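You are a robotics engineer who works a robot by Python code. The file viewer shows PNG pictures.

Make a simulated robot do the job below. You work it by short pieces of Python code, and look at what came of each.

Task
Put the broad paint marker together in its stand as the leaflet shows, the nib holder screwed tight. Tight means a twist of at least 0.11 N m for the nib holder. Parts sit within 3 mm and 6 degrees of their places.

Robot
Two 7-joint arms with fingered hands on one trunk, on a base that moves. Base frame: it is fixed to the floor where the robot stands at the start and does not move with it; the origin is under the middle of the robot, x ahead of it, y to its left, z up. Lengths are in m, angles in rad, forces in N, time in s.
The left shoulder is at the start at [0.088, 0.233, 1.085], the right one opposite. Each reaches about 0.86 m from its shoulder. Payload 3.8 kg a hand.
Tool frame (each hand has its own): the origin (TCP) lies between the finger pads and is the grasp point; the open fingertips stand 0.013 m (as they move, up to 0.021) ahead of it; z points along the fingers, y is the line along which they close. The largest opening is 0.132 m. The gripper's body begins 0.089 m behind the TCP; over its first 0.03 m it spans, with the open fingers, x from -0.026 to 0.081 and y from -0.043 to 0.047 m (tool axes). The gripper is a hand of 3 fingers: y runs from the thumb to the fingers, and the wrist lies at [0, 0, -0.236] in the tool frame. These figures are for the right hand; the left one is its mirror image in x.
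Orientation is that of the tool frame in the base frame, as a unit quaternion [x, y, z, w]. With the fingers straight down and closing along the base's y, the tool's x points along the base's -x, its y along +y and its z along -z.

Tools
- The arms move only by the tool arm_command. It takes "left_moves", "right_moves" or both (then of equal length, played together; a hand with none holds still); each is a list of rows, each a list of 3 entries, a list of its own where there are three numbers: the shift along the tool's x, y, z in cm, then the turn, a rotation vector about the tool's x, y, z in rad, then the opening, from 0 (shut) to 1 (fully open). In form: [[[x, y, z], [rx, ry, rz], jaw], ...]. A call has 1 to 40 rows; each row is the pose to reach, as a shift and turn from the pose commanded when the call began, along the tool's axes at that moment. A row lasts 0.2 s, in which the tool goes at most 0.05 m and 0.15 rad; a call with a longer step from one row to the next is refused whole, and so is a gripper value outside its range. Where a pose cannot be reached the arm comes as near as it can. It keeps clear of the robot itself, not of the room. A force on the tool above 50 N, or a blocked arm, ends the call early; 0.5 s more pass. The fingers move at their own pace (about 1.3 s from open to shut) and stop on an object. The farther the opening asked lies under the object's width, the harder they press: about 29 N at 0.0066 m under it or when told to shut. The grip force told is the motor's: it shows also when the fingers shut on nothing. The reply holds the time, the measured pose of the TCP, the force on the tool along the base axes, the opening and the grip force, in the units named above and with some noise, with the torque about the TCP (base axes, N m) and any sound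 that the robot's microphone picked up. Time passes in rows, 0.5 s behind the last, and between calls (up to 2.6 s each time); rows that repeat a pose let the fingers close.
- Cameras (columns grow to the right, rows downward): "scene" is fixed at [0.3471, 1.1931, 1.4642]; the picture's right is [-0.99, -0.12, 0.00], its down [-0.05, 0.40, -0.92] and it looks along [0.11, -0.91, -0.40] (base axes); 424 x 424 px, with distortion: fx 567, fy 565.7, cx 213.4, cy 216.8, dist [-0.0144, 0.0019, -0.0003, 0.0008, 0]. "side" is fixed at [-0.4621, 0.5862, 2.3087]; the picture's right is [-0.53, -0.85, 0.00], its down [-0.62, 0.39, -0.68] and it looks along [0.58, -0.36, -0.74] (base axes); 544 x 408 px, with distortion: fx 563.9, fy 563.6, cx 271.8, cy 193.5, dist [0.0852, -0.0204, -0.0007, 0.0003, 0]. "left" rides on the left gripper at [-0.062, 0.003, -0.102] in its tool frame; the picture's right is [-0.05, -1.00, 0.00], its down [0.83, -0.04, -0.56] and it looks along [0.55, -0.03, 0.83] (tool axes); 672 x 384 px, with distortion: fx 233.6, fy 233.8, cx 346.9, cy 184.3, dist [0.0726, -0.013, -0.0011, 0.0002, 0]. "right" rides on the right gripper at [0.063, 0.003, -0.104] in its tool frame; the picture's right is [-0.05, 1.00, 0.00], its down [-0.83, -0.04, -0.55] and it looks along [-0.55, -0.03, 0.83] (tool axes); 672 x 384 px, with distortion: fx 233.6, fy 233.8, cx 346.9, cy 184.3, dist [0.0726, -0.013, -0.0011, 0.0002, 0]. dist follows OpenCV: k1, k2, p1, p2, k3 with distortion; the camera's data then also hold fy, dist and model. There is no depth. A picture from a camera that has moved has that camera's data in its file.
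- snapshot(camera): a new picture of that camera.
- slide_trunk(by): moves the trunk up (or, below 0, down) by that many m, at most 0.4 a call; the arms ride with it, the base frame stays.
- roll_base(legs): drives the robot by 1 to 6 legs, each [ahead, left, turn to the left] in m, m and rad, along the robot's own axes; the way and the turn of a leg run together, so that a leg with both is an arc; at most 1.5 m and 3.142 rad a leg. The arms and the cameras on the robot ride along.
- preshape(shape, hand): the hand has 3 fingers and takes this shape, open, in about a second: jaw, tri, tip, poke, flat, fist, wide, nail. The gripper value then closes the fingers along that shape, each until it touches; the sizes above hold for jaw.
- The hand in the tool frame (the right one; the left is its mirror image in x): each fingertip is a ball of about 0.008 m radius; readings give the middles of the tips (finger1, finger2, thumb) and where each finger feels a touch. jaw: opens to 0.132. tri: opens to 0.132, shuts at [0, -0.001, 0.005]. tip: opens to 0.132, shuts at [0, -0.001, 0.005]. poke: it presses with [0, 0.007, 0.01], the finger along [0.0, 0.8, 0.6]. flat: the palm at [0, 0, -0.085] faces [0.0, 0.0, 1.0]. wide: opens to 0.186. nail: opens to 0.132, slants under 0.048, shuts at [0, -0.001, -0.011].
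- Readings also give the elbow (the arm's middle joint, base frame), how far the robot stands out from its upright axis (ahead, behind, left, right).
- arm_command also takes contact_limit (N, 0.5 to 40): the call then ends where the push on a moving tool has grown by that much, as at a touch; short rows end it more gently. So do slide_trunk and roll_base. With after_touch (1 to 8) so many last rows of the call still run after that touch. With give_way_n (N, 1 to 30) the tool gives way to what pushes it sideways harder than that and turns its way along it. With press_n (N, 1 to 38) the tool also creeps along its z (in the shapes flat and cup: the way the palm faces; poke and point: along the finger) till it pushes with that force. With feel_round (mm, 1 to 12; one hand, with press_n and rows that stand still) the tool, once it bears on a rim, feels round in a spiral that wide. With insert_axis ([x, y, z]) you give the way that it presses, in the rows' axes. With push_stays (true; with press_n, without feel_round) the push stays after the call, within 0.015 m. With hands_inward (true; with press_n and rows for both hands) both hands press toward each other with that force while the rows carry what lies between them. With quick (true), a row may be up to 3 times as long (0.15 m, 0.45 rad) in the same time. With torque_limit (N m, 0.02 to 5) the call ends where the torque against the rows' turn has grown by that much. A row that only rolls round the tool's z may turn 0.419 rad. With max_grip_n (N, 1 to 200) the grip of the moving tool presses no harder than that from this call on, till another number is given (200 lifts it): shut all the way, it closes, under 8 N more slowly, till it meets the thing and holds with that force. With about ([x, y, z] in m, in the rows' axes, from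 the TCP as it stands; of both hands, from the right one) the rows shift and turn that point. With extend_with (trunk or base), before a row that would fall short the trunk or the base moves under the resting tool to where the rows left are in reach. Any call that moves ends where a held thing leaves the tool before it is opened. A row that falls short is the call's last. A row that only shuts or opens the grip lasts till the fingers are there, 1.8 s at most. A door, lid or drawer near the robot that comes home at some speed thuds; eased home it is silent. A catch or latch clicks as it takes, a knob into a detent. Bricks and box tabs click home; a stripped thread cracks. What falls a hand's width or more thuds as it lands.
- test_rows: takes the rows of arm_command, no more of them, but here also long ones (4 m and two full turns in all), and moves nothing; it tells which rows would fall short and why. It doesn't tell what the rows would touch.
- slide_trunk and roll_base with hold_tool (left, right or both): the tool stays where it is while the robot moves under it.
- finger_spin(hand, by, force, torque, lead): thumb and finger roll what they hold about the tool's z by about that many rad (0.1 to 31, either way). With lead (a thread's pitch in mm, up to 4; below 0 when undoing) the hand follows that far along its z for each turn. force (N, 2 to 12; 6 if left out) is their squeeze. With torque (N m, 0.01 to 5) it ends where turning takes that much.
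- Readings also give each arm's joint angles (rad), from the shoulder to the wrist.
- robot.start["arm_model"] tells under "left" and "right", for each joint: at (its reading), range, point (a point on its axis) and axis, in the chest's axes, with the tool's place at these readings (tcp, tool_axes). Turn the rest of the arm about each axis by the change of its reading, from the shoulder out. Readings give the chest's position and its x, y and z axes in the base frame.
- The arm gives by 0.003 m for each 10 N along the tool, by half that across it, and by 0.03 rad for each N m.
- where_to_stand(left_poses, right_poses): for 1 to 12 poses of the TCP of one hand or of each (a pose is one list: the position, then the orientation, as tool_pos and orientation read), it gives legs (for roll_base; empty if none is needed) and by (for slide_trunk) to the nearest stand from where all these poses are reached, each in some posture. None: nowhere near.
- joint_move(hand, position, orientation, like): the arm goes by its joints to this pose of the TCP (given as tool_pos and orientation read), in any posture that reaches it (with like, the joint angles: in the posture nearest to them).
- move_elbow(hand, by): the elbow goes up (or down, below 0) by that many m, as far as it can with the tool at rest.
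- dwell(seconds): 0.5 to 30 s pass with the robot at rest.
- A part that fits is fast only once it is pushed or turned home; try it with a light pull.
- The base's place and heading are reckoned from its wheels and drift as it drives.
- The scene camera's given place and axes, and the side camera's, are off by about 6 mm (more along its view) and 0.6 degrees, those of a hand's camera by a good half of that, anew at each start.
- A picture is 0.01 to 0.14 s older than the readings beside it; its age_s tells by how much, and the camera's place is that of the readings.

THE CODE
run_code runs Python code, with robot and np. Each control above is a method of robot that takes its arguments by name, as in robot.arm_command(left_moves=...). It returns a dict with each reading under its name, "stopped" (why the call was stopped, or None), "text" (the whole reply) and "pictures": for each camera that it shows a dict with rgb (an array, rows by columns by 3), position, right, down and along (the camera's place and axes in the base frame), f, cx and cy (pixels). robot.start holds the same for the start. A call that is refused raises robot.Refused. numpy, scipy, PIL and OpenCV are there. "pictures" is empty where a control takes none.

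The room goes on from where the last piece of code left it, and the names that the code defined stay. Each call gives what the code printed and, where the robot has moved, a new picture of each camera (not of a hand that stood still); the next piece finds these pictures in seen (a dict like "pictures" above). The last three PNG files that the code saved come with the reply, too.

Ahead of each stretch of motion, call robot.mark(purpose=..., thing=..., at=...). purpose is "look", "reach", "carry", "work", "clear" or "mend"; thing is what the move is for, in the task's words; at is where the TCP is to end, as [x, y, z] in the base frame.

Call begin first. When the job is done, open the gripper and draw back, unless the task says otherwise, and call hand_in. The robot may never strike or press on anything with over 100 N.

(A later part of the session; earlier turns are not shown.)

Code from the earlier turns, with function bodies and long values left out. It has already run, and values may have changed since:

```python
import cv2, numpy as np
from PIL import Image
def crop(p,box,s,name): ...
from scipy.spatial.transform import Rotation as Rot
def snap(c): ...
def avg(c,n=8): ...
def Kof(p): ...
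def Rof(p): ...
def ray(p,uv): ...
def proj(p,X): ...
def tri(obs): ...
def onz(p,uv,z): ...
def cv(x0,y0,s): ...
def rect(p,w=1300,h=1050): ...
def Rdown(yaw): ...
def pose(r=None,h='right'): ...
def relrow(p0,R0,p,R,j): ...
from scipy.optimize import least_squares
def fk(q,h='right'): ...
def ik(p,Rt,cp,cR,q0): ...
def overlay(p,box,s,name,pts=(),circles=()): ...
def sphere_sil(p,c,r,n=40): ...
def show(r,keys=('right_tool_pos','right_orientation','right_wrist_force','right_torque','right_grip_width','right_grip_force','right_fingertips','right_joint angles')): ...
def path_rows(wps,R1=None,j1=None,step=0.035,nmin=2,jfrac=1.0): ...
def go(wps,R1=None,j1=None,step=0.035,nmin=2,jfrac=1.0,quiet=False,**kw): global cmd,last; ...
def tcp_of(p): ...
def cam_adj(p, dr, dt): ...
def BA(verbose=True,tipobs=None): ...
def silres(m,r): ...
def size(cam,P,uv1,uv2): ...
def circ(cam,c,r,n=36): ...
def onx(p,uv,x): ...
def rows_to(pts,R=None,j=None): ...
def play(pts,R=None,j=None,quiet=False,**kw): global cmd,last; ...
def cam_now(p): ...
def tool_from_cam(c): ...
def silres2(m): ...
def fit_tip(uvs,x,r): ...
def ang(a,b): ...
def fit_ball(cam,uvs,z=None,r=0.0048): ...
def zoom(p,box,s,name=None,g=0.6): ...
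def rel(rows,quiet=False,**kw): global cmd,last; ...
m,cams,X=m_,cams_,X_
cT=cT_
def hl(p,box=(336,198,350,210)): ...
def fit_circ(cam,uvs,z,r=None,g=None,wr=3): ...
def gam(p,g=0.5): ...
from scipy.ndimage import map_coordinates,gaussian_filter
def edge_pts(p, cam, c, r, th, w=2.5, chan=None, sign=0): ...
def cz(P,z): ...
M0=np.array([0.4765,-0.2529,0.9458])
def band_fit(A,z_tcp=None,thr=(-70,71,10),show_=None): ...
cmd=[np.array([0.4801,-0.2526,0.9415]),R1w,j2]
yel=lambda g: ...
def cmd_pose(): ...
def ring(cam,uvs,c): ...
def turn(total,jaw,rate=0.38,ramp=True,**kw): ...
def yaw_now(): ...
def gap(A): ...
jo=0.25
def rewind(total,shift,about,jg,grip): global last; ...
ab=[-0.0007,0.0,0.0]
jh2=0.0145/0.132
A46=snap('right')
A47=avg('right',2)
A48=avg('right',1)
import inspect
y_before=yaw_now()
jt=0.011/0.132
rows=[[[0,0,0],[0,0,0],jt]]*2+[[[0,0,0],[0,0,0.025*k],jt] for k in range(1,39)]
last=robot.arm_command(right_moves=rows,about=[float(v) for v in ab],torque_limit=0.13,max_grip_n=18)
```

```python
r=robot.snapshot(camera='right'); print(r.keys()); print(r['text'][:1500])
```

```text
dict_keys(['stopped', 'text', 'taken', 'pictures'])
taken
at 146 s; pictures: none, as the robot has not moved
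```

```python
y_before=yaw_now()
rows=[[[0,0,0],[0,0,0.01*k],jt] for k in range(1,5)]+[[[0,0,0],[0,0,0.04],jt]]*3
last=robot.arm_command(right_moves=rows,about=[float(v) for v in ab],torque_limit=0.11,max_grip_n=18)
show(last)
print('turned',y_before-yaw_now())
```

```text
t: 148.1
right_tool_pos: [0.4767, -0.2522, 0.9442]
right_orientation: [-0.365, 0.931, 0.004, -0.002]
right_wrist_force: [1.0, 0.2, 0.3]
right_mean force: [0.61, -0.18, 0.42]
right_torque: [0.0, 0.03, 0.12]
right_grip_width: 0.018
right_grip_force: 17.9
right_shape: nail
right_fingertips: [[0.0116, 0.0169, -0.011], [-0.0114, 0.0163, -0.0111], [0.0003, -0.0194, -0.0118]]
right_touch: [[0.0072, 0.0118, -0.0056], [-0.0063, 0.0106, -0.0044], [0.0007, -0.0126, -0.0096]]
right_joint angles: [1.712, 1.358, -0.888, 1.92, -1.4, 1.785, 1.82]
right_elbow: [0.2952, -0.4833, 1.1135]
right joints allow a turn about the tool's z of: [1.047, -4.712]
chest position: [0.0407, 0.0007, 1.0782]
turned 0.0323027919190203
at 148 s; pictures: scene, side
```

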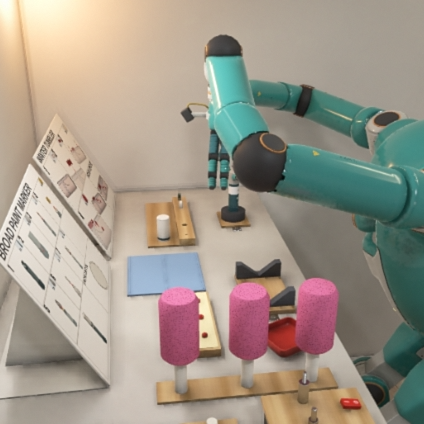

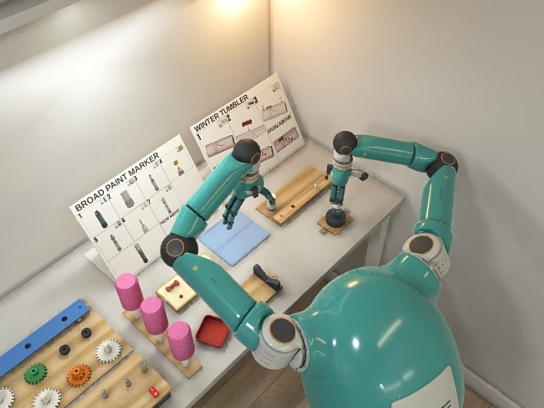

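```python
y_before=yaw_now()
rows=[[[0,0,0],[0,0,0.015*k],jt] for k in range(1,5)]+[[[0,0,0],[0,0,0.06],jt]]*1
last=robot.arm_command(right_moves=rows,about=[float(v) for v in ab],torque_limit=0.11,max_grip_n=18)
show(last)
print('turned',y_before-yaw_now())
```

```text
t: 149.2
right_tool_pos: [0.4764, -0.2522, 0.9441]
right_orientation: [-0.337, 0.942, 0.002, 0.0]
right_wrist_force: [0.7, -0.8, 3.0]
right_torque: [0.06, 0.09, 0.16]
right_grip_width: 0.018
right_grip_force: 18.0
right_shape: nail
right_fingertips: [[0.0116, 0.0169, -0.011], [-0.0114, 0.0163, -0.0111], [0.0003, -0.0194, -0.0118]]
right_touch: [[0.0072, 0.0117, -0.0049], [-0.0071, 0.0115, -0.0051], [0.0012, -0.0128, -0.0099]]
right_joint angles: [1.712, 1.36, -0.89, 1.925, -1.403, 1.782, 1.883]
right_elbow: [0.2958, -0.4806, 1.1131]
right joints allow a turn about the tool's z of: [1.047, -4.887]
chest position: [0.0405, 0.0008, 1.0783]
turned 0.06015355519450838
at 149 s; pictures: scene, right, side
```

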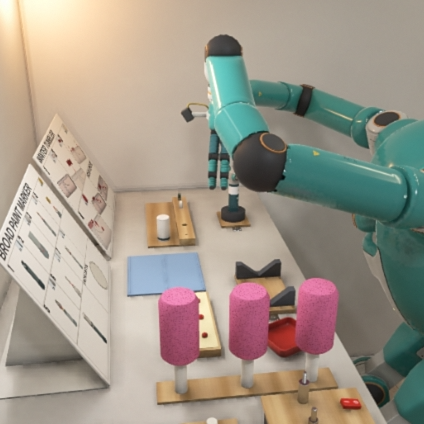

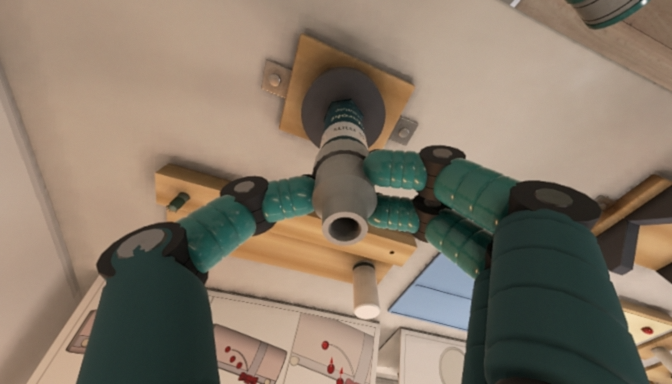

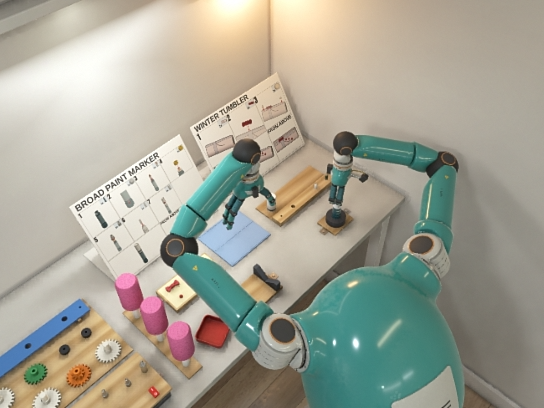

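```python
A=avg('right',8)
zoom(A,(280,80,410,260),5,'a.png')
S=avg('scene',8)
zoom(S,(140,150,270,255),7,'b.png',g=0.8)
print({k:np.round(v,4) for k,v in X.items()})
```

```text
{'bFL': array([ 0.6715, -0.0512,  0.8249]), 'bFR': array([ 0.745 , -0.3315,  0.8249]), 'ball': array([ 0.5812, -0.1009,  0.8454]), 'ball2': array([ 0.5804, -0.0475,  0.8254]), 'cap': array([ 0.6393, -0.0976,  0.8876]), 'collar': array([ 0.6227, -0.2439,  0.851 ]), 'flange': array([ 0.596 , -0.1588,  0.8535]), 'holder': array([ 0.6851, -0.267 ,  0.8715]), 'hole': array([ 0.581 , -0.1017,  0.845 ]), 'mouth': array([ 0.477 , -0.2527,  0.9458]), 'nibG': array([ 0.6439, -0.3334,  0.8571]), 'nibW': array([ 0.6267, -0.2743,  0.8597]), 'pFL': array([ 0.5022, -0.1946,  0.826 ]), 'pFR': array([ 0.5271, -0.2915,  0.8261]), 'pNL': array([ 0.4261, -0.2147,  0.826 ]), 'pNR': array([ 0.4516, -0.3101,  0.826 ]), 'rFL': array([ 0.594 , -0.0716,  0.8411]), 'rFR': array([ 0.6674, -0.3513,  0.8411]), 'rNL': array([ 0.5555, -0.0821,  0.8411]), 'rNR': array([ 0.6293, -0.3608,  0.841 ]), 'sL': array([ 0.461 , -0.1925,  0.824 ]), 'sR': array([ 0.4921, -0.313 ,  0.824 ]), 'valve': array([ 0.5963, -0.159 ,  0.8655])}
at 149 s; pictures: a.png, b.png
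```

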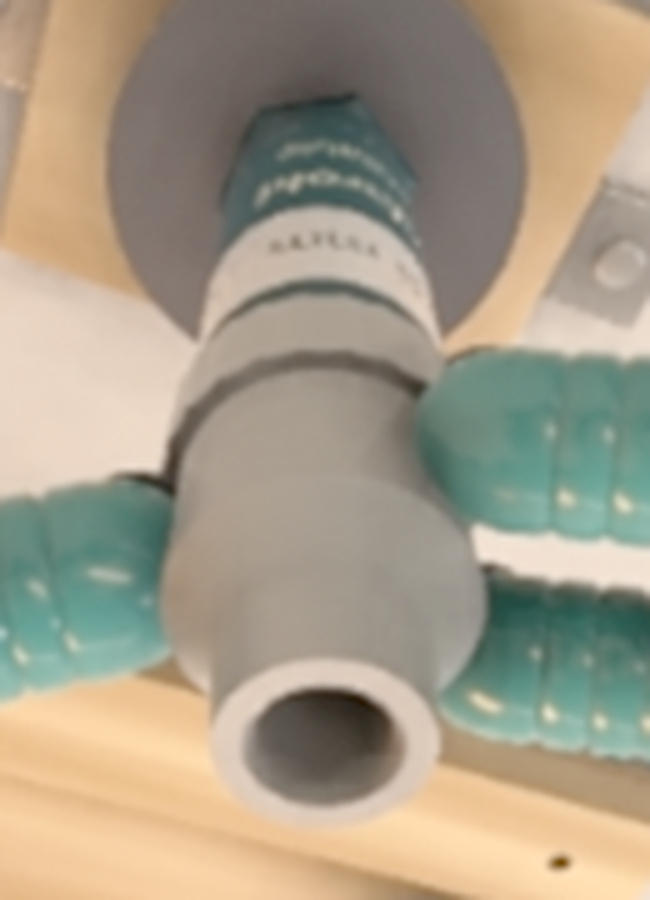

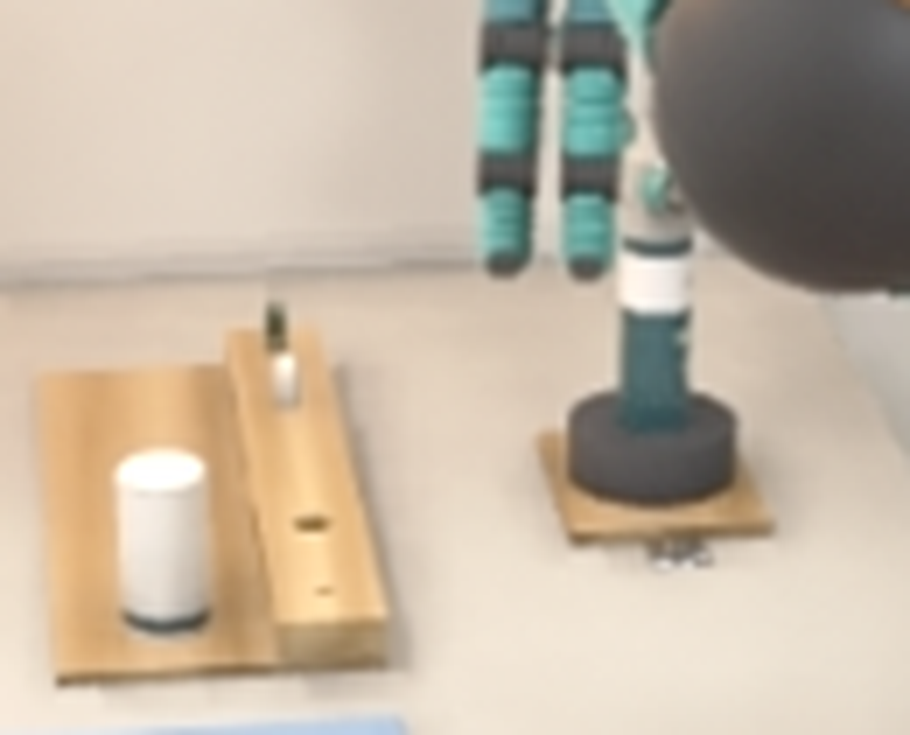

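```python
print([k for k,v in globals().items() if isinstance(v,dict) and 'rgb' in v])
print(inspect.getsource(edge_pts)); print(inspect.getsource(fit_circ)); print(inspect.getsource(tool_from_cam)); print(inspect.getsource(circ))
L=avg('left',8); Image.fromarray(L['rgb']).resize((1344,768),Image.LANCZOS).save('a.png')
Sd=avg('side',8); zoom(Sd,(60,120,220,290),6,'b.png',g=1.0)
import os; print([f for f in os.listdir('.') if f.endswith('png')])
```

```text
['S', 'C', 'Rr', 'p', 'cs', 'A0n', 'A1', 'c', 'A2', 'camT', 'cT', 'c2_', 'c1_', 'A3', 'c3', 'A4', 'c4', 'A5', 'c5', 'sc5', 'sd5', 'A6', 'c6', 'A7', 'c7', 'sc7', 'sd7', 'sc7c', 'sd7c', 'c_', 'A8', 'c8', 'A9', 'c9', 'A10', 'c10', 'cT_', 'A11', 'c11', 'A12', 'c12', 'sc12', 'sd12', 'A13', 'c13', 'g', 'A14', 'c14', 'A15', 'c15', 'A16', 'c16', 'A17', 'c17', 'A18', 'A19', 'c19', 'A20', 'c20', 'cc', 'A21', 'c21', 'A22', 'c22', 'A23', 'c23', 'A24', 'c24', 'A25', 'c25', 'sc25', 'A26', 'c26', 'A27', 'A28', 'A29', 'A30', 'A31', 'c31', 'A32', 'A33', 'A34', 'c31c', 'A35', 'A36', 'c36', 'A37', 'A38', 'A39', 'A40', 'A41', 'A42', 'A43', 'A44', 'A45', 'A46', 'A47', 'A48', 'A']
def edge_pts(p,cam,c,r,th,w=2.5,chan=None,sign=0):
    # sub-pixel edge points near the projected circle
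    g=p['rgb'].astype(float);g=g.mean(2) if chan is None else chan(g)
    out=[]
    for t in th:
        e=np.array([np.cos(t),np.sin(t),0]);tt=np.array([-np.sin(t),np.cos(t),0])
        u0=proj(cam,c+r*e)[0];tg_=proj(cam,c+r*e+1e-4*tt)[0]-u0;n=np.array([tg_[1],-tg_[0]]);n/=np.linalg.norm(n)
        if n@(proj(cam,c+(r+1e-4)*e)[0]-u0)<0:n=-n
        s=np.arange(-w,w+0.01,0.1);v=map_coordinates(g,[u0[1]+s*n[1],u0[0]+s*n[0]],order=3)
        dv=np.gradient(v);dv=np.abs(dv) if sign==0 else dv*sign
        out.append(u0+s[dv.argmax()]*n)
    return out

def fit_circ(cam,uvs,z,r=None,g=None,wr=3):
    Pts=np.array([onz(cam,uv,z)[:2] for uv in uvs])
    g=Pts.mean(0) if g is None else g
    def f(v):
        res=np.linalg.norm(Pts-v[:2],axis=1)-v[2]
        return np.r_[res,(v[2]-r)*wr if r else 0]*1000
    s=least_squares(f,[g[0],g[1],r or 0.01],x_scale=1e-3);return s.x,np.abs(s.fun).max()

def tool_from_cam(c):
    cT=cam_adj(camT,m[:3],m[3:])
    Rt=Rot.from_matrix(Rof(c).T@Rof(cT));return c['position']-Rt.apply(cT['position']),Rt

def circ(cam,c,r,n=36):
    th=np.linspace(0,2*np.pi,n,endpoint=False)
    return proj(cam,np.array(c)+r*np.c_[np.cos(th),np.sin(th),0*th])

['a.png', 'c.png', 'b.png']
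at 149 s; pictures: a.png, b.png
```

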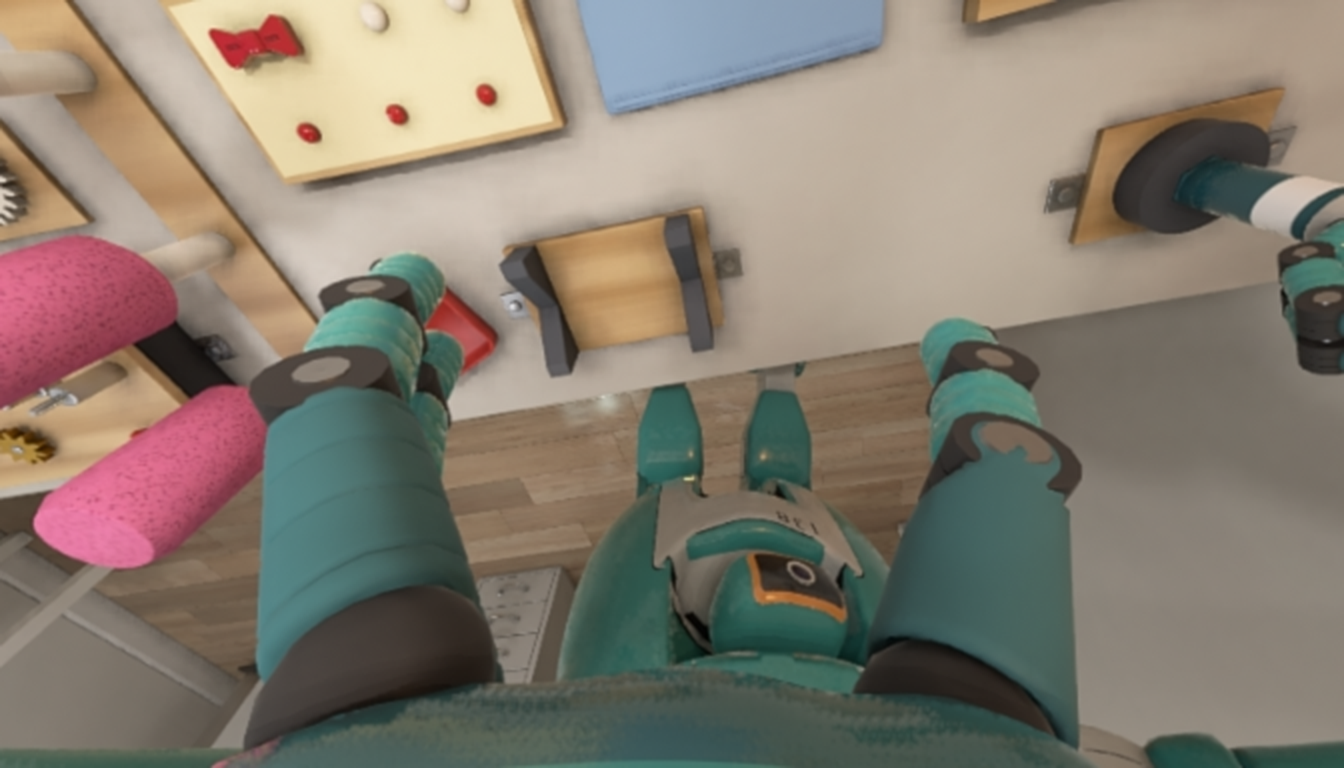

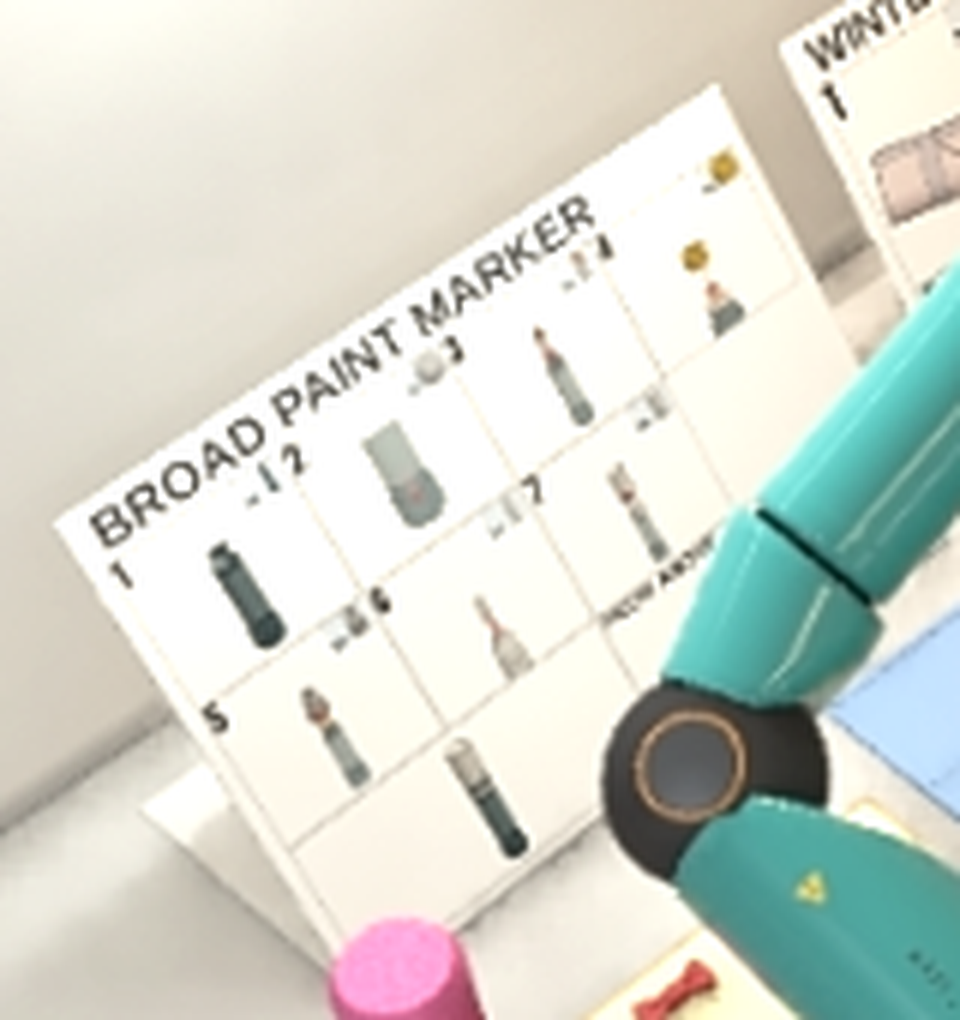

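```python
Ahold=A
c=cam_now(A); pt,Rt=tool_from_cam(c); print('tool',pt)
th=np.radians(np.arange(0,360,15))
for zt in (0.976,0.978,0.980):
    g=Rt.inv().apply(cz(M0,zt)-pt)
    u=(345,228.4)
    g=np.r_[onz(cT,u,g[2])[:2],g[2]]
    for w in (3,2):
        E=edge_pts(A,cT,g,0.0058,th,w=w,chan=lambda q:q[...,0],sign=1)
        v,e=fit_circ(cT,E,g[2],None,g=g[:2]); g=np.r_[v[:2],g[2]]
    E2=edge_pts(A,cT,g,0.0083,np.radians(np.arange(90,271,15)),w=2,chan=lambda q:q[...,2],sign=-1)
    v2,e2=fit_circ(cT,E2,g[2],None,g=g[:2])
    print(zt,'tool',g.round(4),'r',v[2].round(4),e,'base',(pt+Rt.apply(g)).round(4),'outer',v2.round(4))
cands=[]
for k,v in list(globals().items()):
    if isinstance(v,dict) and 'rgb' in v and k.startswith('A') and v['rgb'].shape[1]==672 and 'position' in v:
        c=cam_now(v); uv=proj(c,X['nibW'])[0]; d=np.linalg.norm(c['position']-X['nibW'])
        if 10<uv[0]<660 and 10<uv[1]<375 and (X['nibW']-c['position'])@c['along']>0: cands.append((round(d,3),k,uv.round(0)))
cands.sort(key=lambda t:t[0]); print(cands[:14])
ims=[]
for d,k,uv in cands[:8]:
    u,v_=int(uv[0]),int(uv[1]); u=min(max(u,35),636); v_=min(max(v_,35),348)
    ims.append(zoom(globals()[k],(u-35,v_-35,u+35,v_+35),5))
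Image.fromarray(np.vstack([np.hstack(ims[:4]),np.hstack(ims[4:8])])).save('a.png')
```

```text
tool [ 0.47558472 -0.25213368  0.94276707]
0.976 tool [-0.0013  0.0002 -0.0332] r 0.006 0.25335918410290725 base [ 0.4765 -0.2513  0.976 ] outer [-0.0018  0.0001  0.0083]
0.978 tool [ 0.0007  0.0003 -0.0352] r 0.0058 0.2526353233481106 base [ 0.4749 -0.2525  0.978 ] outer [0.0002 0.0002 0.008 ]
0.98 tool [ 0.0026  0.0004 -0.0372] r 0.0056 0.26106467387053583 base [ 0.4734 -0.2537  0.98  ] outer [0.0022 0.0003 0.0078]
[(np.float64(0.081), 'A32', array([342., 138.])), (np.float64(0.094), 'A31', array([343., 119.])), (np.float64(0.138), 'A37', array([337., 300.])), (np.float64(0.152), 'A36', array([339., 258.])), (np.float64(0.16), 'A38', array([336., 245.])), (np.float64(0.234), 'A34', array([121.,  56.])), (np.float64(0.238), 'A2', array([ 55., 151.])), (np.float64(0.238), 'A28', array([130.,  95.])), (np.float64(0.238), 'A30', array([135.,  92.])), (np.float64(0.243), 'A21', array([133., 101.])), (np.float64(0.244), 'A20', array([133., 104.])), (np.float64(0.244), 'A29', array([143.,  90.])), (np.float64(0.247), 'A33', array([136.,  55.])), (np.float64(0.25), 'A35', array([138.,  51.]))]
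at 149 s; pictures: a.png
```

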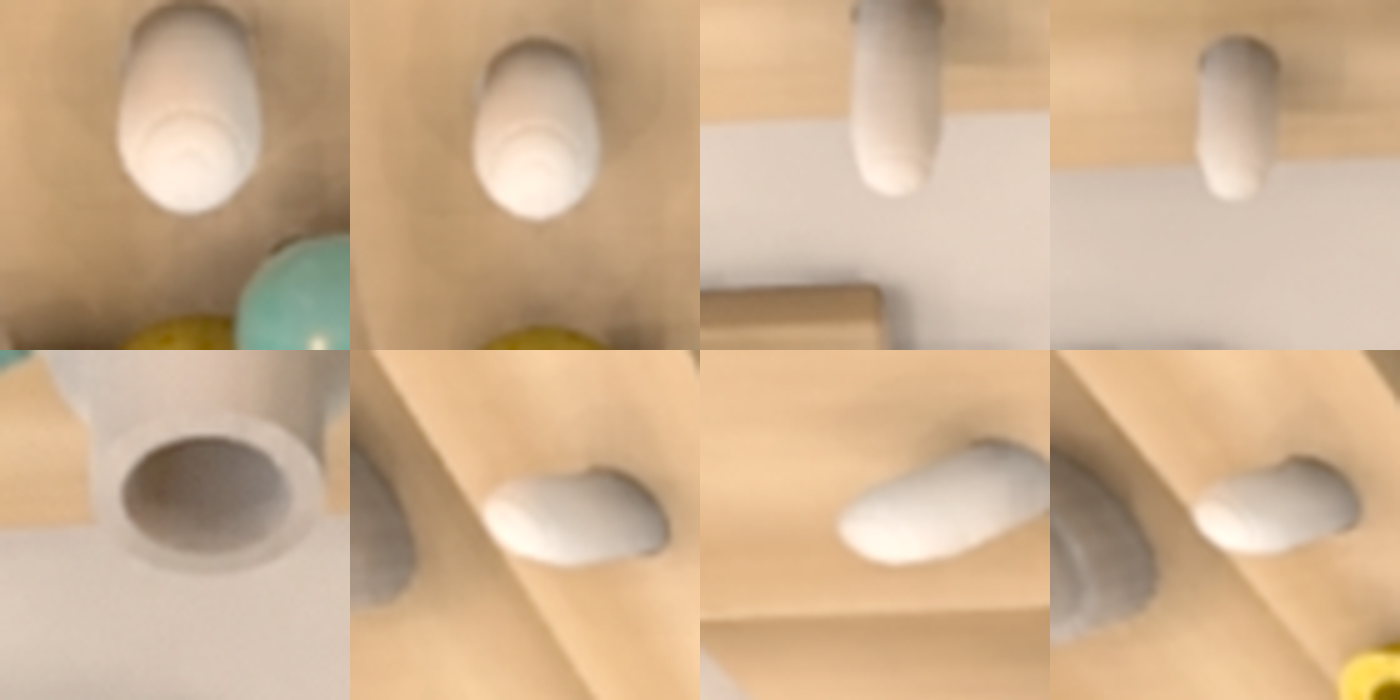

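```python
def nib_prof(r,zt,ztop,rt):
    return [(z,r) for z in np.linspace(0.8411,zt,5)]+[(zt+(ztop-0.002-zt)*k,r+(rt-r)*k) for k in (0.5,1)]+[(ztop,rt*0.4)]
def nib_hull(cam,xy,prof):
    P=np.vstack([circ(cam,[xy[0],xy[1],z],r,48) for z,r in prof]).astype(np.float32)
    return cv2.convexHull(P)[:,0,:]
def dense(h,step=0.7):
    out=[]
    for a,b in zip(h,np.roll(h,-1,0)):
        n=max(1,int(np.linalg.norm(b-a)/step)); out+= [a+(b-a)*k/n for k in range(n)]
    return np.array(out)
def show_nib(keys,xy,prof,name):
    ims=[]
    for k in keys:
        Ak=globals()[k]; c=cam_now(Ak); uv=proj(c,[xy[0],xy[1],0.851])[0]; u,v_=int(uv[0]),int(uv[1])
        u=min(max(u,35),636); v_=min(max(v_,35),348)
        ims.append(overlay(gam(Ak),(u-35,v_-35,u+35,v_+35),6,None,circles=[dense(nib_hull(c,xy,prof),2)[::2]]))
    while len(ims)%3: ims.append(ims[0]*0)
    Image.fromarray(np.vstack([np.hstack(ims[i:i+3]) for i in range(0,len(ims),3)])).save(name)
show_nib(['A32','A31','A37','A36','A34','A2','A28','A21','A33'],(0.6267,-0.2743),nib_prof(0.0054,0.854,0.862,0.0036),'a.png')
```

```text
at 149 s; pictures: a.png
```

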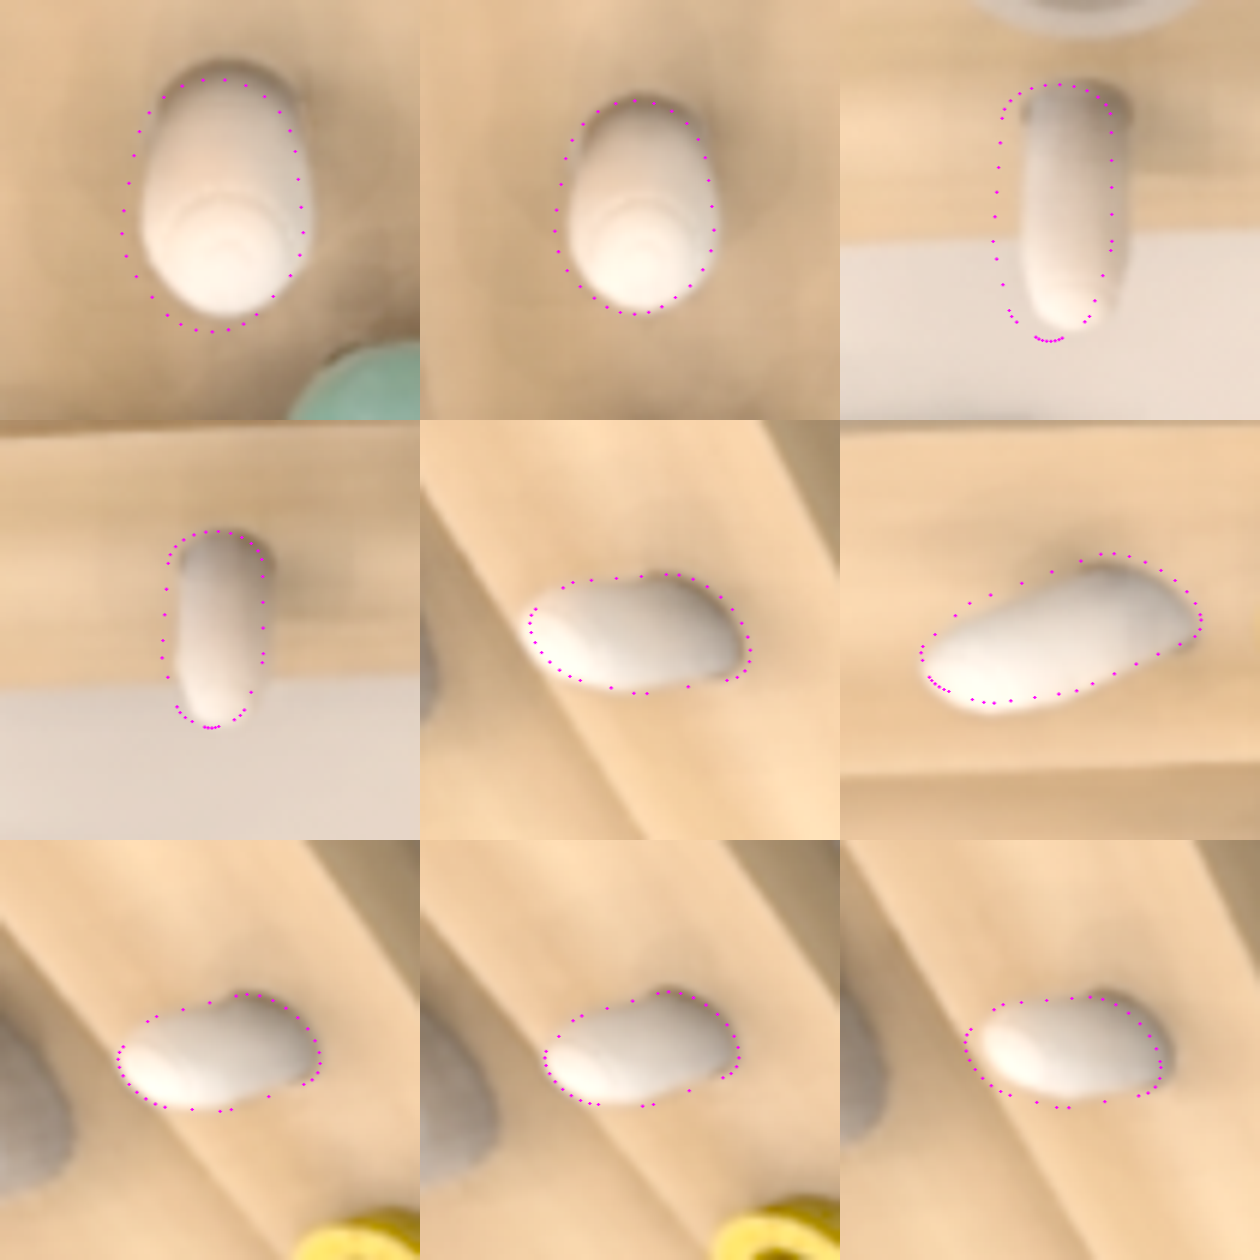

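```python
c=cam_now(Ahold); pt,Rt=tool_from_cam(c)
print('tilt',Rt.apply([0,0,1]).round(4),pose()[1].apply([0,0,1]).round(4),np.degrees(yaw_now()))
cmd[1]=pose()[1]*Rot.from_rotvec([0,0,0.005]); cmd[2]=jt
cmd[0]=cmd_pose(); print(cmd[0])
R4w=Rdown(np.radians(40))
N0=np.array([0.6267,-0.2743,0.8411])
nb=np.array([0.0052,-0.0007,0])
pN=N0-R4w.apply(nb)
p0=cmd[0].copy()
robot.mark(purpose="clear", thing="nib holder", at=[float(p0[0]),float(p0[1]),0.992])
rel([[[0,0,0],[0,0,0],jo],[[0,0,-0.4],[0,0,0],jo],[[0,0,-1.6],[0,0,0],jo],[[0,0,-3.2],[0,0,0],jo],[[0,0,-4.3],[0,0,0],jo]],max_grip_n=8)
```

```text
tilt [-0.0026  0.0051 -1.    ] [-0.0013  0.0038 -1.    ] 39.369140232696594
[ 0.47601418 -0.25175637  0.94368296]
t: 151.7
right_tool_pos: [0.4752, -0.25, 0.9856]
right_orientation: [-0.335, 0.942, 0.004, 0.0]
right_wrist_force: [-0.9, 0.1, -0.2]
right_torque: [0.0, 0.03, -0.02]
right_grip_width: 0.0309
right_grip_force: 0.1
right_shape: nail
right_fingertips: [[0.0124, 0.0248, -0.0112], [-0.012, 0.0237, -0.0105], [-0.0005, -0.0261, -0.0119]]
right_joint angles: [1.826, 1.367, -0.92, 1.88, -1.333, 1.838, 1.885]
right_elbow: [0.2952, -0.4767, 1.1372]
right joints allow a turn about the tool's z of: [1.047, -4.887]
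chest position: [0.0391, -0.0003, 1.08]
at 152 s; pictures: scene, right, side
```

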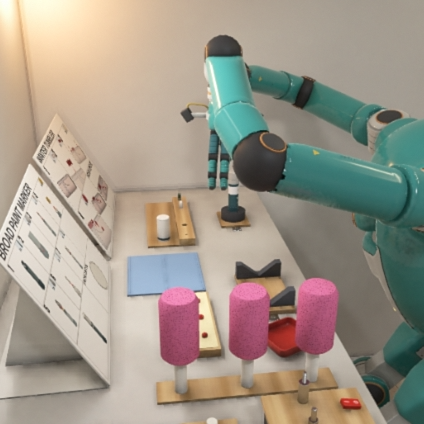

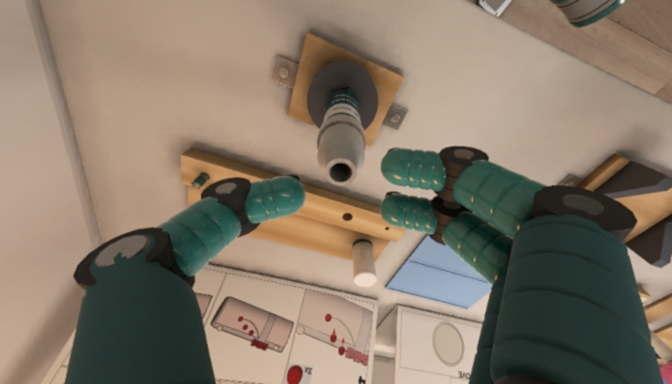

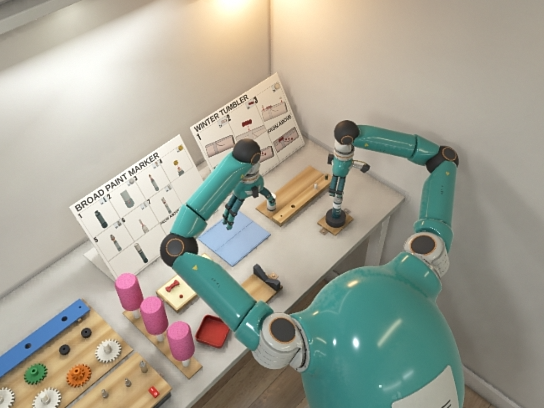

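```python
A50=avg('right',8); c50=cam_now(A50); print('tool',tool_from_cam(c50)[0], 'cmd',cmd[0])
def mouth_fit(cam,A,g,name=None):
    th=np.radians(np.arange(0,360,15))
    for w in (3,2,1.5):
        E=edge_pts(A,cam,g,0.0058,th,w=w,chan=lambda q:q[...,0],sign=1)
        v,e=fit_circ(cam,E,g[2],None,g=g[:2]); g=np.r_[v[:2],g[2]]
    if name:
        u0=proj(cam,g)[0];overlay(gam(A),(int(u0[0])-40,int(u0[1])-70,int(u0[0])+40,int(u0[1])+25),10,name,pts=E)
    return g,v[2],e
for z in (0.975,0.9766,0.978):
    print(mouth_fit(c50,A50,onz(c50,(341.5,172),z),'a.png'))
ch=cam_now(Ahold)
print(mouth_fit(ch,Ahold,onz(ch,(345,228.4),0.9766)))
robot.mark(purpose="reach", thing="nib", at=[float(pN[0]),float(pN[1]),0.868])
jn=0.018/0.132
go([[0.50,-0.254,0.989],[0.57,-0.267,0.955],[pN[0]-0.003,pN[1],0.90],[pN[0],pN[1],0.868]],R1=R4w,j1=jn,step=0.03)
```

```text
tool [ 0.47546713 -0.25106259  0.98506886] cmd [ 0.47607209 -0.25191824  0.98668262]
(array([ 0.47880961, -0.25126441,  0.975     ]), np.float64(0.005820555419497844), np.float64(0.17948307889417617))
(array([ 0.4780152 , -0.25180385,  0.9766    ]), np.float64(0.005738342995914344), np.float64(0.17527189636797752))
(array([ 0.47733877, -0.25226052,  0.978     ]), np.float64(0.005657385364937172), np.float64(0.14525430585813226))
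(array([ 0.47606187, -0.25173993,  0.9766    ]), np.float64(0.005930839957189356), np.float64(0.24491927461899476))
t: 154.2
right_tool_pos: [0.6289, -0.2696, 0.8684]
right_orientation: [-0.338, 0.941, -0.001, 0.001]
right_wrist_force: [-0.4, 0.1, -1.3]
right_torque: [-0.02, 0.0, -0.02]
right_grip_width: 0.0186
right_grip_force: 0.0
right_shape: nail
right_fingertips: [[0.0119, 0.0169, -0.0108], [-0.0128, 0.0167, -0.0112], [-0.0005, -0.0194, -0.0126]]
right_joint angles: [1.785, 1.035, -1.122, 1.203, -1.606, 1.639, 1.445]
right_elbow: [0.3605, -0.4027, 1.0849]
right joints allow a turn about the tool's z of: [1.571, -4.363]
chest position: [0.0388, -0.0004, 1.0805]
at 154 s; pictures: scene, right, side, a.png
```

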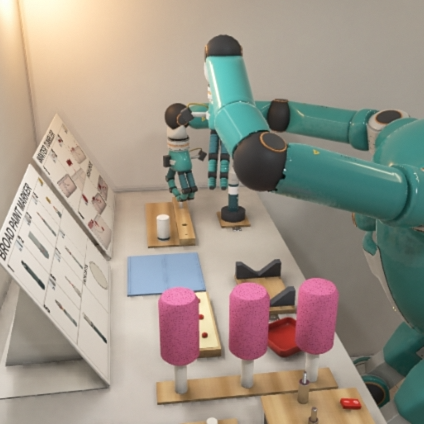

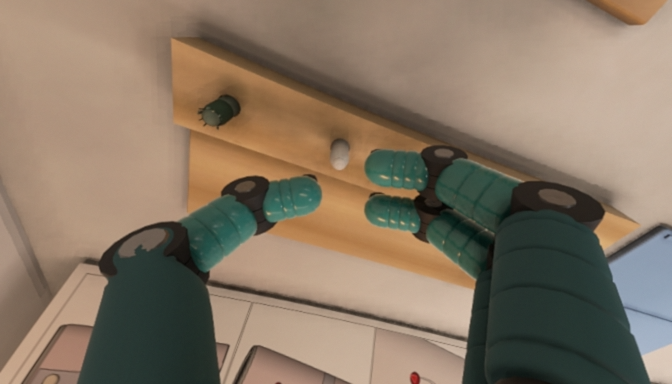

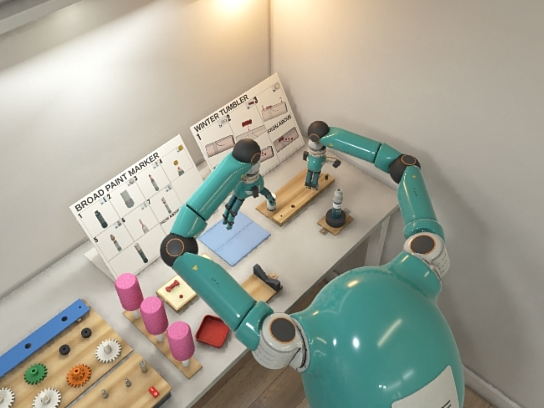

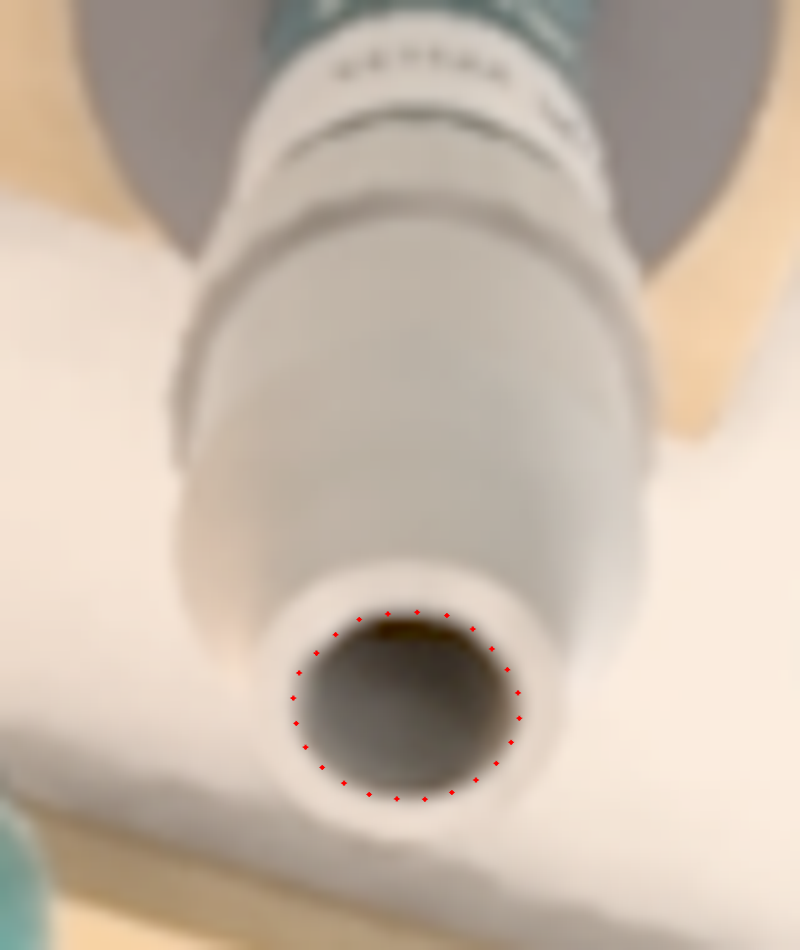

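```python
A51=avg('right',8); c51=cam_now(A51); pt,Rt=tool_from_cam(c51); print('tool',pt,'cmd',cmd[0],cmd_pose())
def nib_fit(A,cam,xy,prof,name=None,zmin=0.846,free_tilt=False):
    # fit the axis to the bright outline (blue channel) above zmin
    img=A['rgb'][...,2].astype(float)
    xy=np.array(xy,float)
    for w in (3,2,1.5):
        h=nib_hull(cam,xy,prof); d=dense(h,1.0); cen=d.mean(0)
        ub=proj(cam,[xy[0],xy[1],zmin])[0]; ut=proj(cam,[xy[0],xy[1],0.862])[0]; ax=(ut-ub)/np.linalg.norm(ut-ub)
        E=[]
        for i in range(len(d)):
            if (d[i]-ub)@ax<0: continue
            t=d[(i+2)%len(d)]-d[i-2]; n=np.array([t[1],-t[0]]); n/=np.linalg.norm(n)
            if n@(d[i]-cen)<0:n=-n
            s=np.arange(-w,w+.01,.1); v=map_coordinates(img,[d[i][1]+s*n[1],d[i][0]+s*n[0]],order=3)
            E.append(d[i]+s[np.gradient(v).argmin()]*n)
        def f(v):
            hh=nib_hull(cam,v[:2],prof)
            return np.array([cv2.pointPolygonTest(hh,(float(e[0]),float(e[1])),True)+v[2] for e in E])
        s=least_squares(f,[xy[0],xy[1],0],x_scale=[1e-3,1e-3,1],diff_step=None,jac=lambda v:np.array([(f(v+dv)-f(v-dv))/(2*dv.sum()) for dv in np.diag([5e-5,5e-5,0.05])]).T,loss='soft_l1',f_scale=0.3)
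        xy=s.x[:2]
    if name:
        u0=proj(cam,[xy[0],xy[1],0.851])[0]; overlay(gam(A),(int(u0[0])-40,int(u0[1])-35,int(u0[0])+40,int(u0[1])+35),12,name,pts=E,circles=[dense(nib_hull(cam,xy,prof),1.5)[::2]])
    return xy,s.x[2],np.abs(s.fun).mean()
prof=nib_prof(0.0051,0.854,0.862,0.0035)
xy,b,e=nib_fit(A51,c51,N0[:2],prof,'a.png'); print(xy,b,e,'tool',Rt.inv().apply(np.r_[xy,0.851]-pt))
```

```text
tool [ 0.6285886  -0.26992615  0.86756637] cmd [ 0.63023348 -0.27042127  0.868     ] [ 0.62935171 -0.27059258  0.8678    ]
[ 0.62719587 -0.27429356] -0.4523873352450631 0.3037987259801996 tool [ 0.00387487 -0.00244704  0.01656671]
at 154 s; pictures: scene, side, a.png
```

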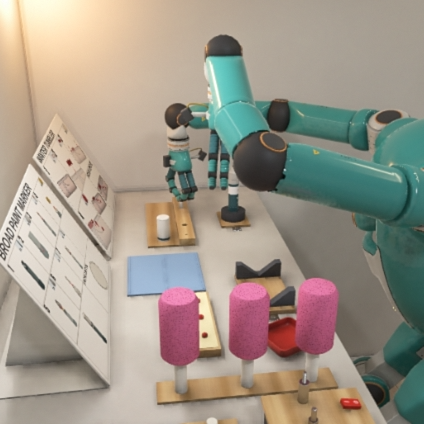

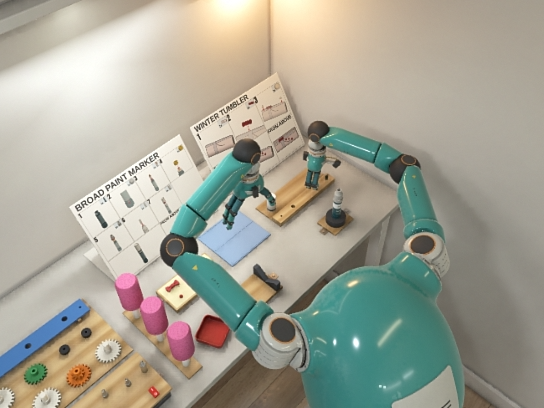

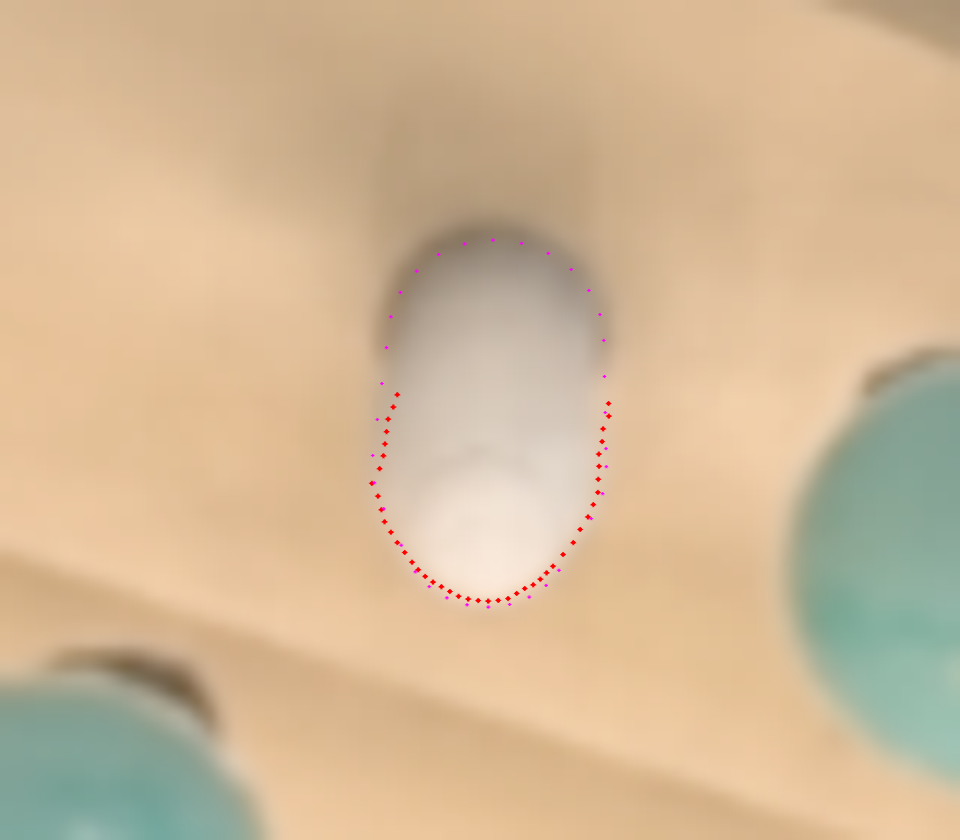

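```python
N1=np.r_[xy,0.8411]
nb=np.array([0.0052,-0.001,0])
pN=N1-R4w.apply(nb)
cmd[0]=np.array([0.6297,-0.2705,0.8679])
robot.mark(purpose="reach", thing="nib", at=[float(pN[0]),float(pN[1]),0.841])
go([[pN[0],pN[1],0.857],[pN[0],pN[1],0.841]],R1=R4w,j1=jn,step=0.010)
A52=avg('right',8); c52=cam_now(A52); pt,Rt=tool_from_cam(c52); print('tool',pt,'cmd',cmd[0],cmd_pose())
xy,b,e=nib_fit(A52,c52,N1[:2],prof,'a.png'); print(xy,b,e,'tool',Rt.inv().apply(np.r_[xy,0.851]-pt))
```

```text
t: 155.4
right_tool_pos: [0.6306, -0.2698, 0.8419]
right_orientation: [-0.338, 0.941, -0.001, 0.001]
right_wrist_force: [-0.1, -0.7, 0.6]
right_torque: [0.01, -0.01, 0.01]
right_grip_width: 0.0187
right_grip_force: 0.1
right_shape: nail
right_fingertips: [[0.0119, 0.0169, -0.0108], [-0.0128, 0.0167, -0.0112], [-0.0006, -0.0182, -0.0116]]
right_joint angles: [1.744, 1.023, -1.133, 1.201, -1.623, 1.592, 1.442]
right_elbow: [0.3593, -0.401, 1.0704]
right joints allow a turn about the tool's z of: [1.571, -4.363]
chest position: [0.0387, -0.0003, 1.0805]
tool [ 0.62816752 -0.27137665  0.84055253] cmd [ 0.63053651 -0.27018502  0.841     ] [ 0.63024995 -0.27058709  0.84113333]
[ 0.6259898  -0.27563851] -0.6149541478543756 0.3294176709024548 tool [ 0.00440344 -0.00191422 -0.01044036]
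at 155 s; pictures: scene, right, side, a.png
```

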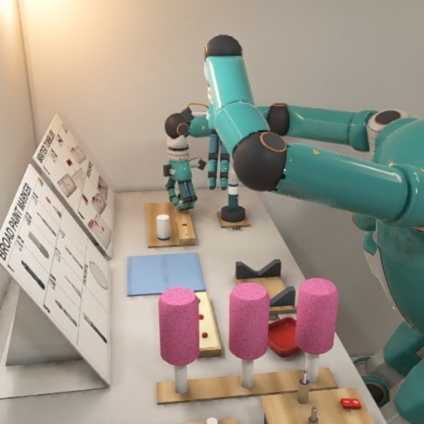

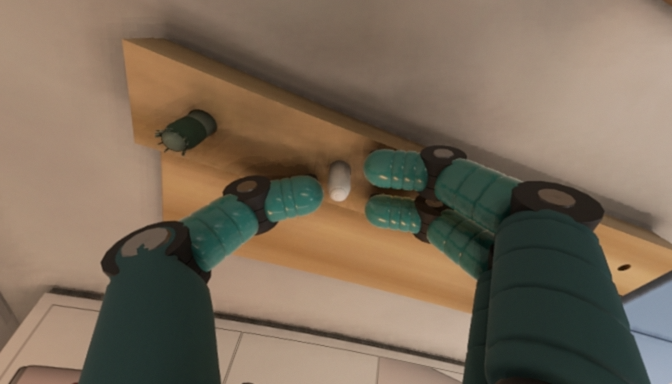

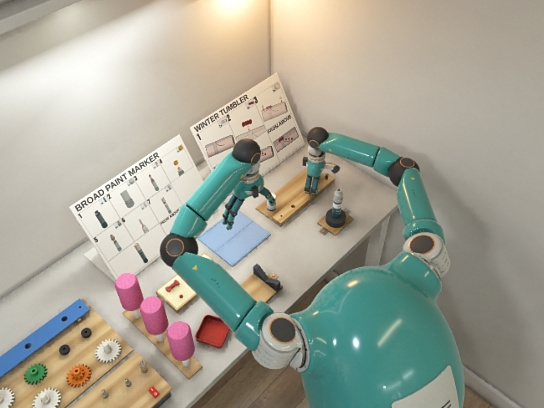

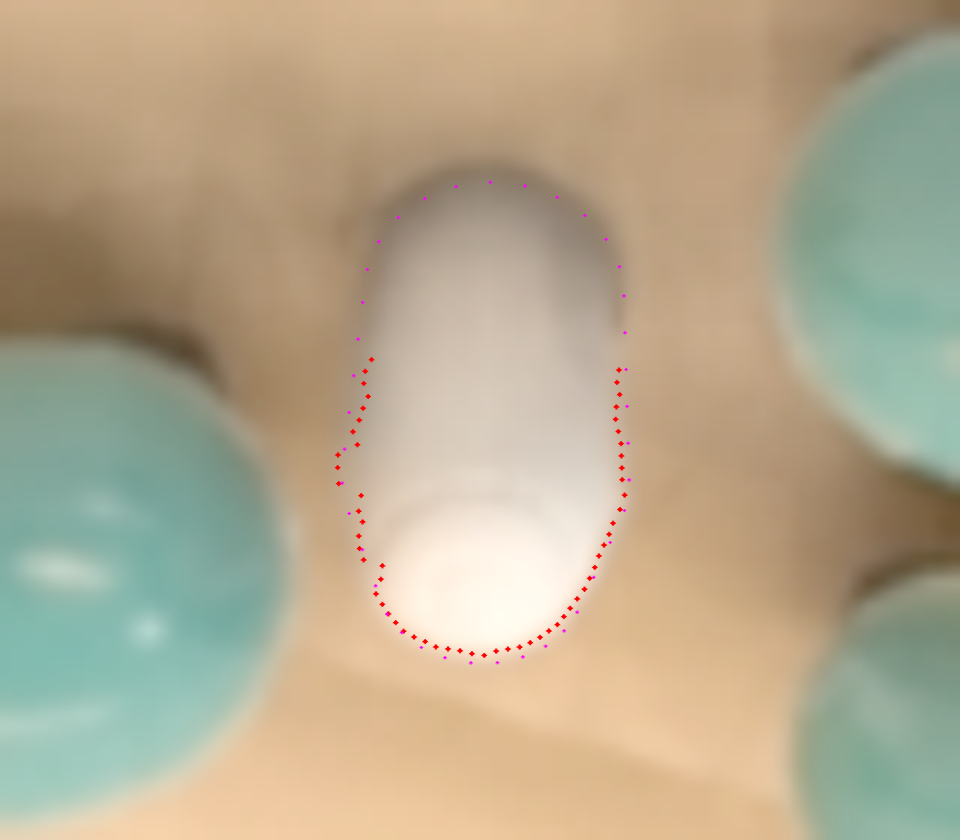

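```python
jn2=0.0036/0.132
sh=[-0.05,-0.10,0.05]
robot.mark(purpose="reach", thing="nib", at=[float(v) for v in cmd[0]+cmd[1].apply(np.array(sh)/100)])
rel([[sh,[0,0,0],0.0125/0.132],[sh,[0,0,0],0.008/0.132],[sh,[0,0,0],jn2],[sh,[0,0,0],jn2]],max_grip_n=5)
A53=avg('right',8); c53=cam_now(A53); pt,Rt=tool_from_cam(c53); print('tool',pt,'cmd',cmd[0])
Image.fromarray(np.hstack([zoom(A52,(305,140,385,220),7),zoom(A53,(305,140,385,220),7)])).save('a.png')
```

```text
t: 157.6
right_tool_pos: [0.631, -0.2712, 0.8409]
right_orientation: [-0.338, 0.941, -0.001, 0.001]
right_wrist_force: [0.2, 0.0, 0.3]
right_mean force: [0.02, -0.17, 0.15]
right_torque: [0.01, 0.0, -0.01]
right_grip_width: 0.0055
right_grip_force: 5.1
right_shape: nail
right_fingertips: [[0.0118, 0.0098, -0.0105], [-0.0117, 0.0081, -0.012], [-0.0008, -0.0111, -0.013]]
right_touch: [[0.0077, 0.0038, -0.0085], -, [0.0039, -0.0044, -0.01]]
right_joint angles: [1.742, 1.021, -1.133, 1.194, -1.625, 1.59, 1.436]
right_elbow: [0.3617, -0.4067, 1.0713]
right joints allow a turn about the tool's z of: [1.571, -4.363]
chest position: [0.0388, -0.0003, 1.0805]
tool [ 0.62996086 -0.27102425  0.84001669] cmd [ 0.63156232 -0.27062967  0.8405    ]
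at 158 s; pictures: scene, right, side, a.png
```

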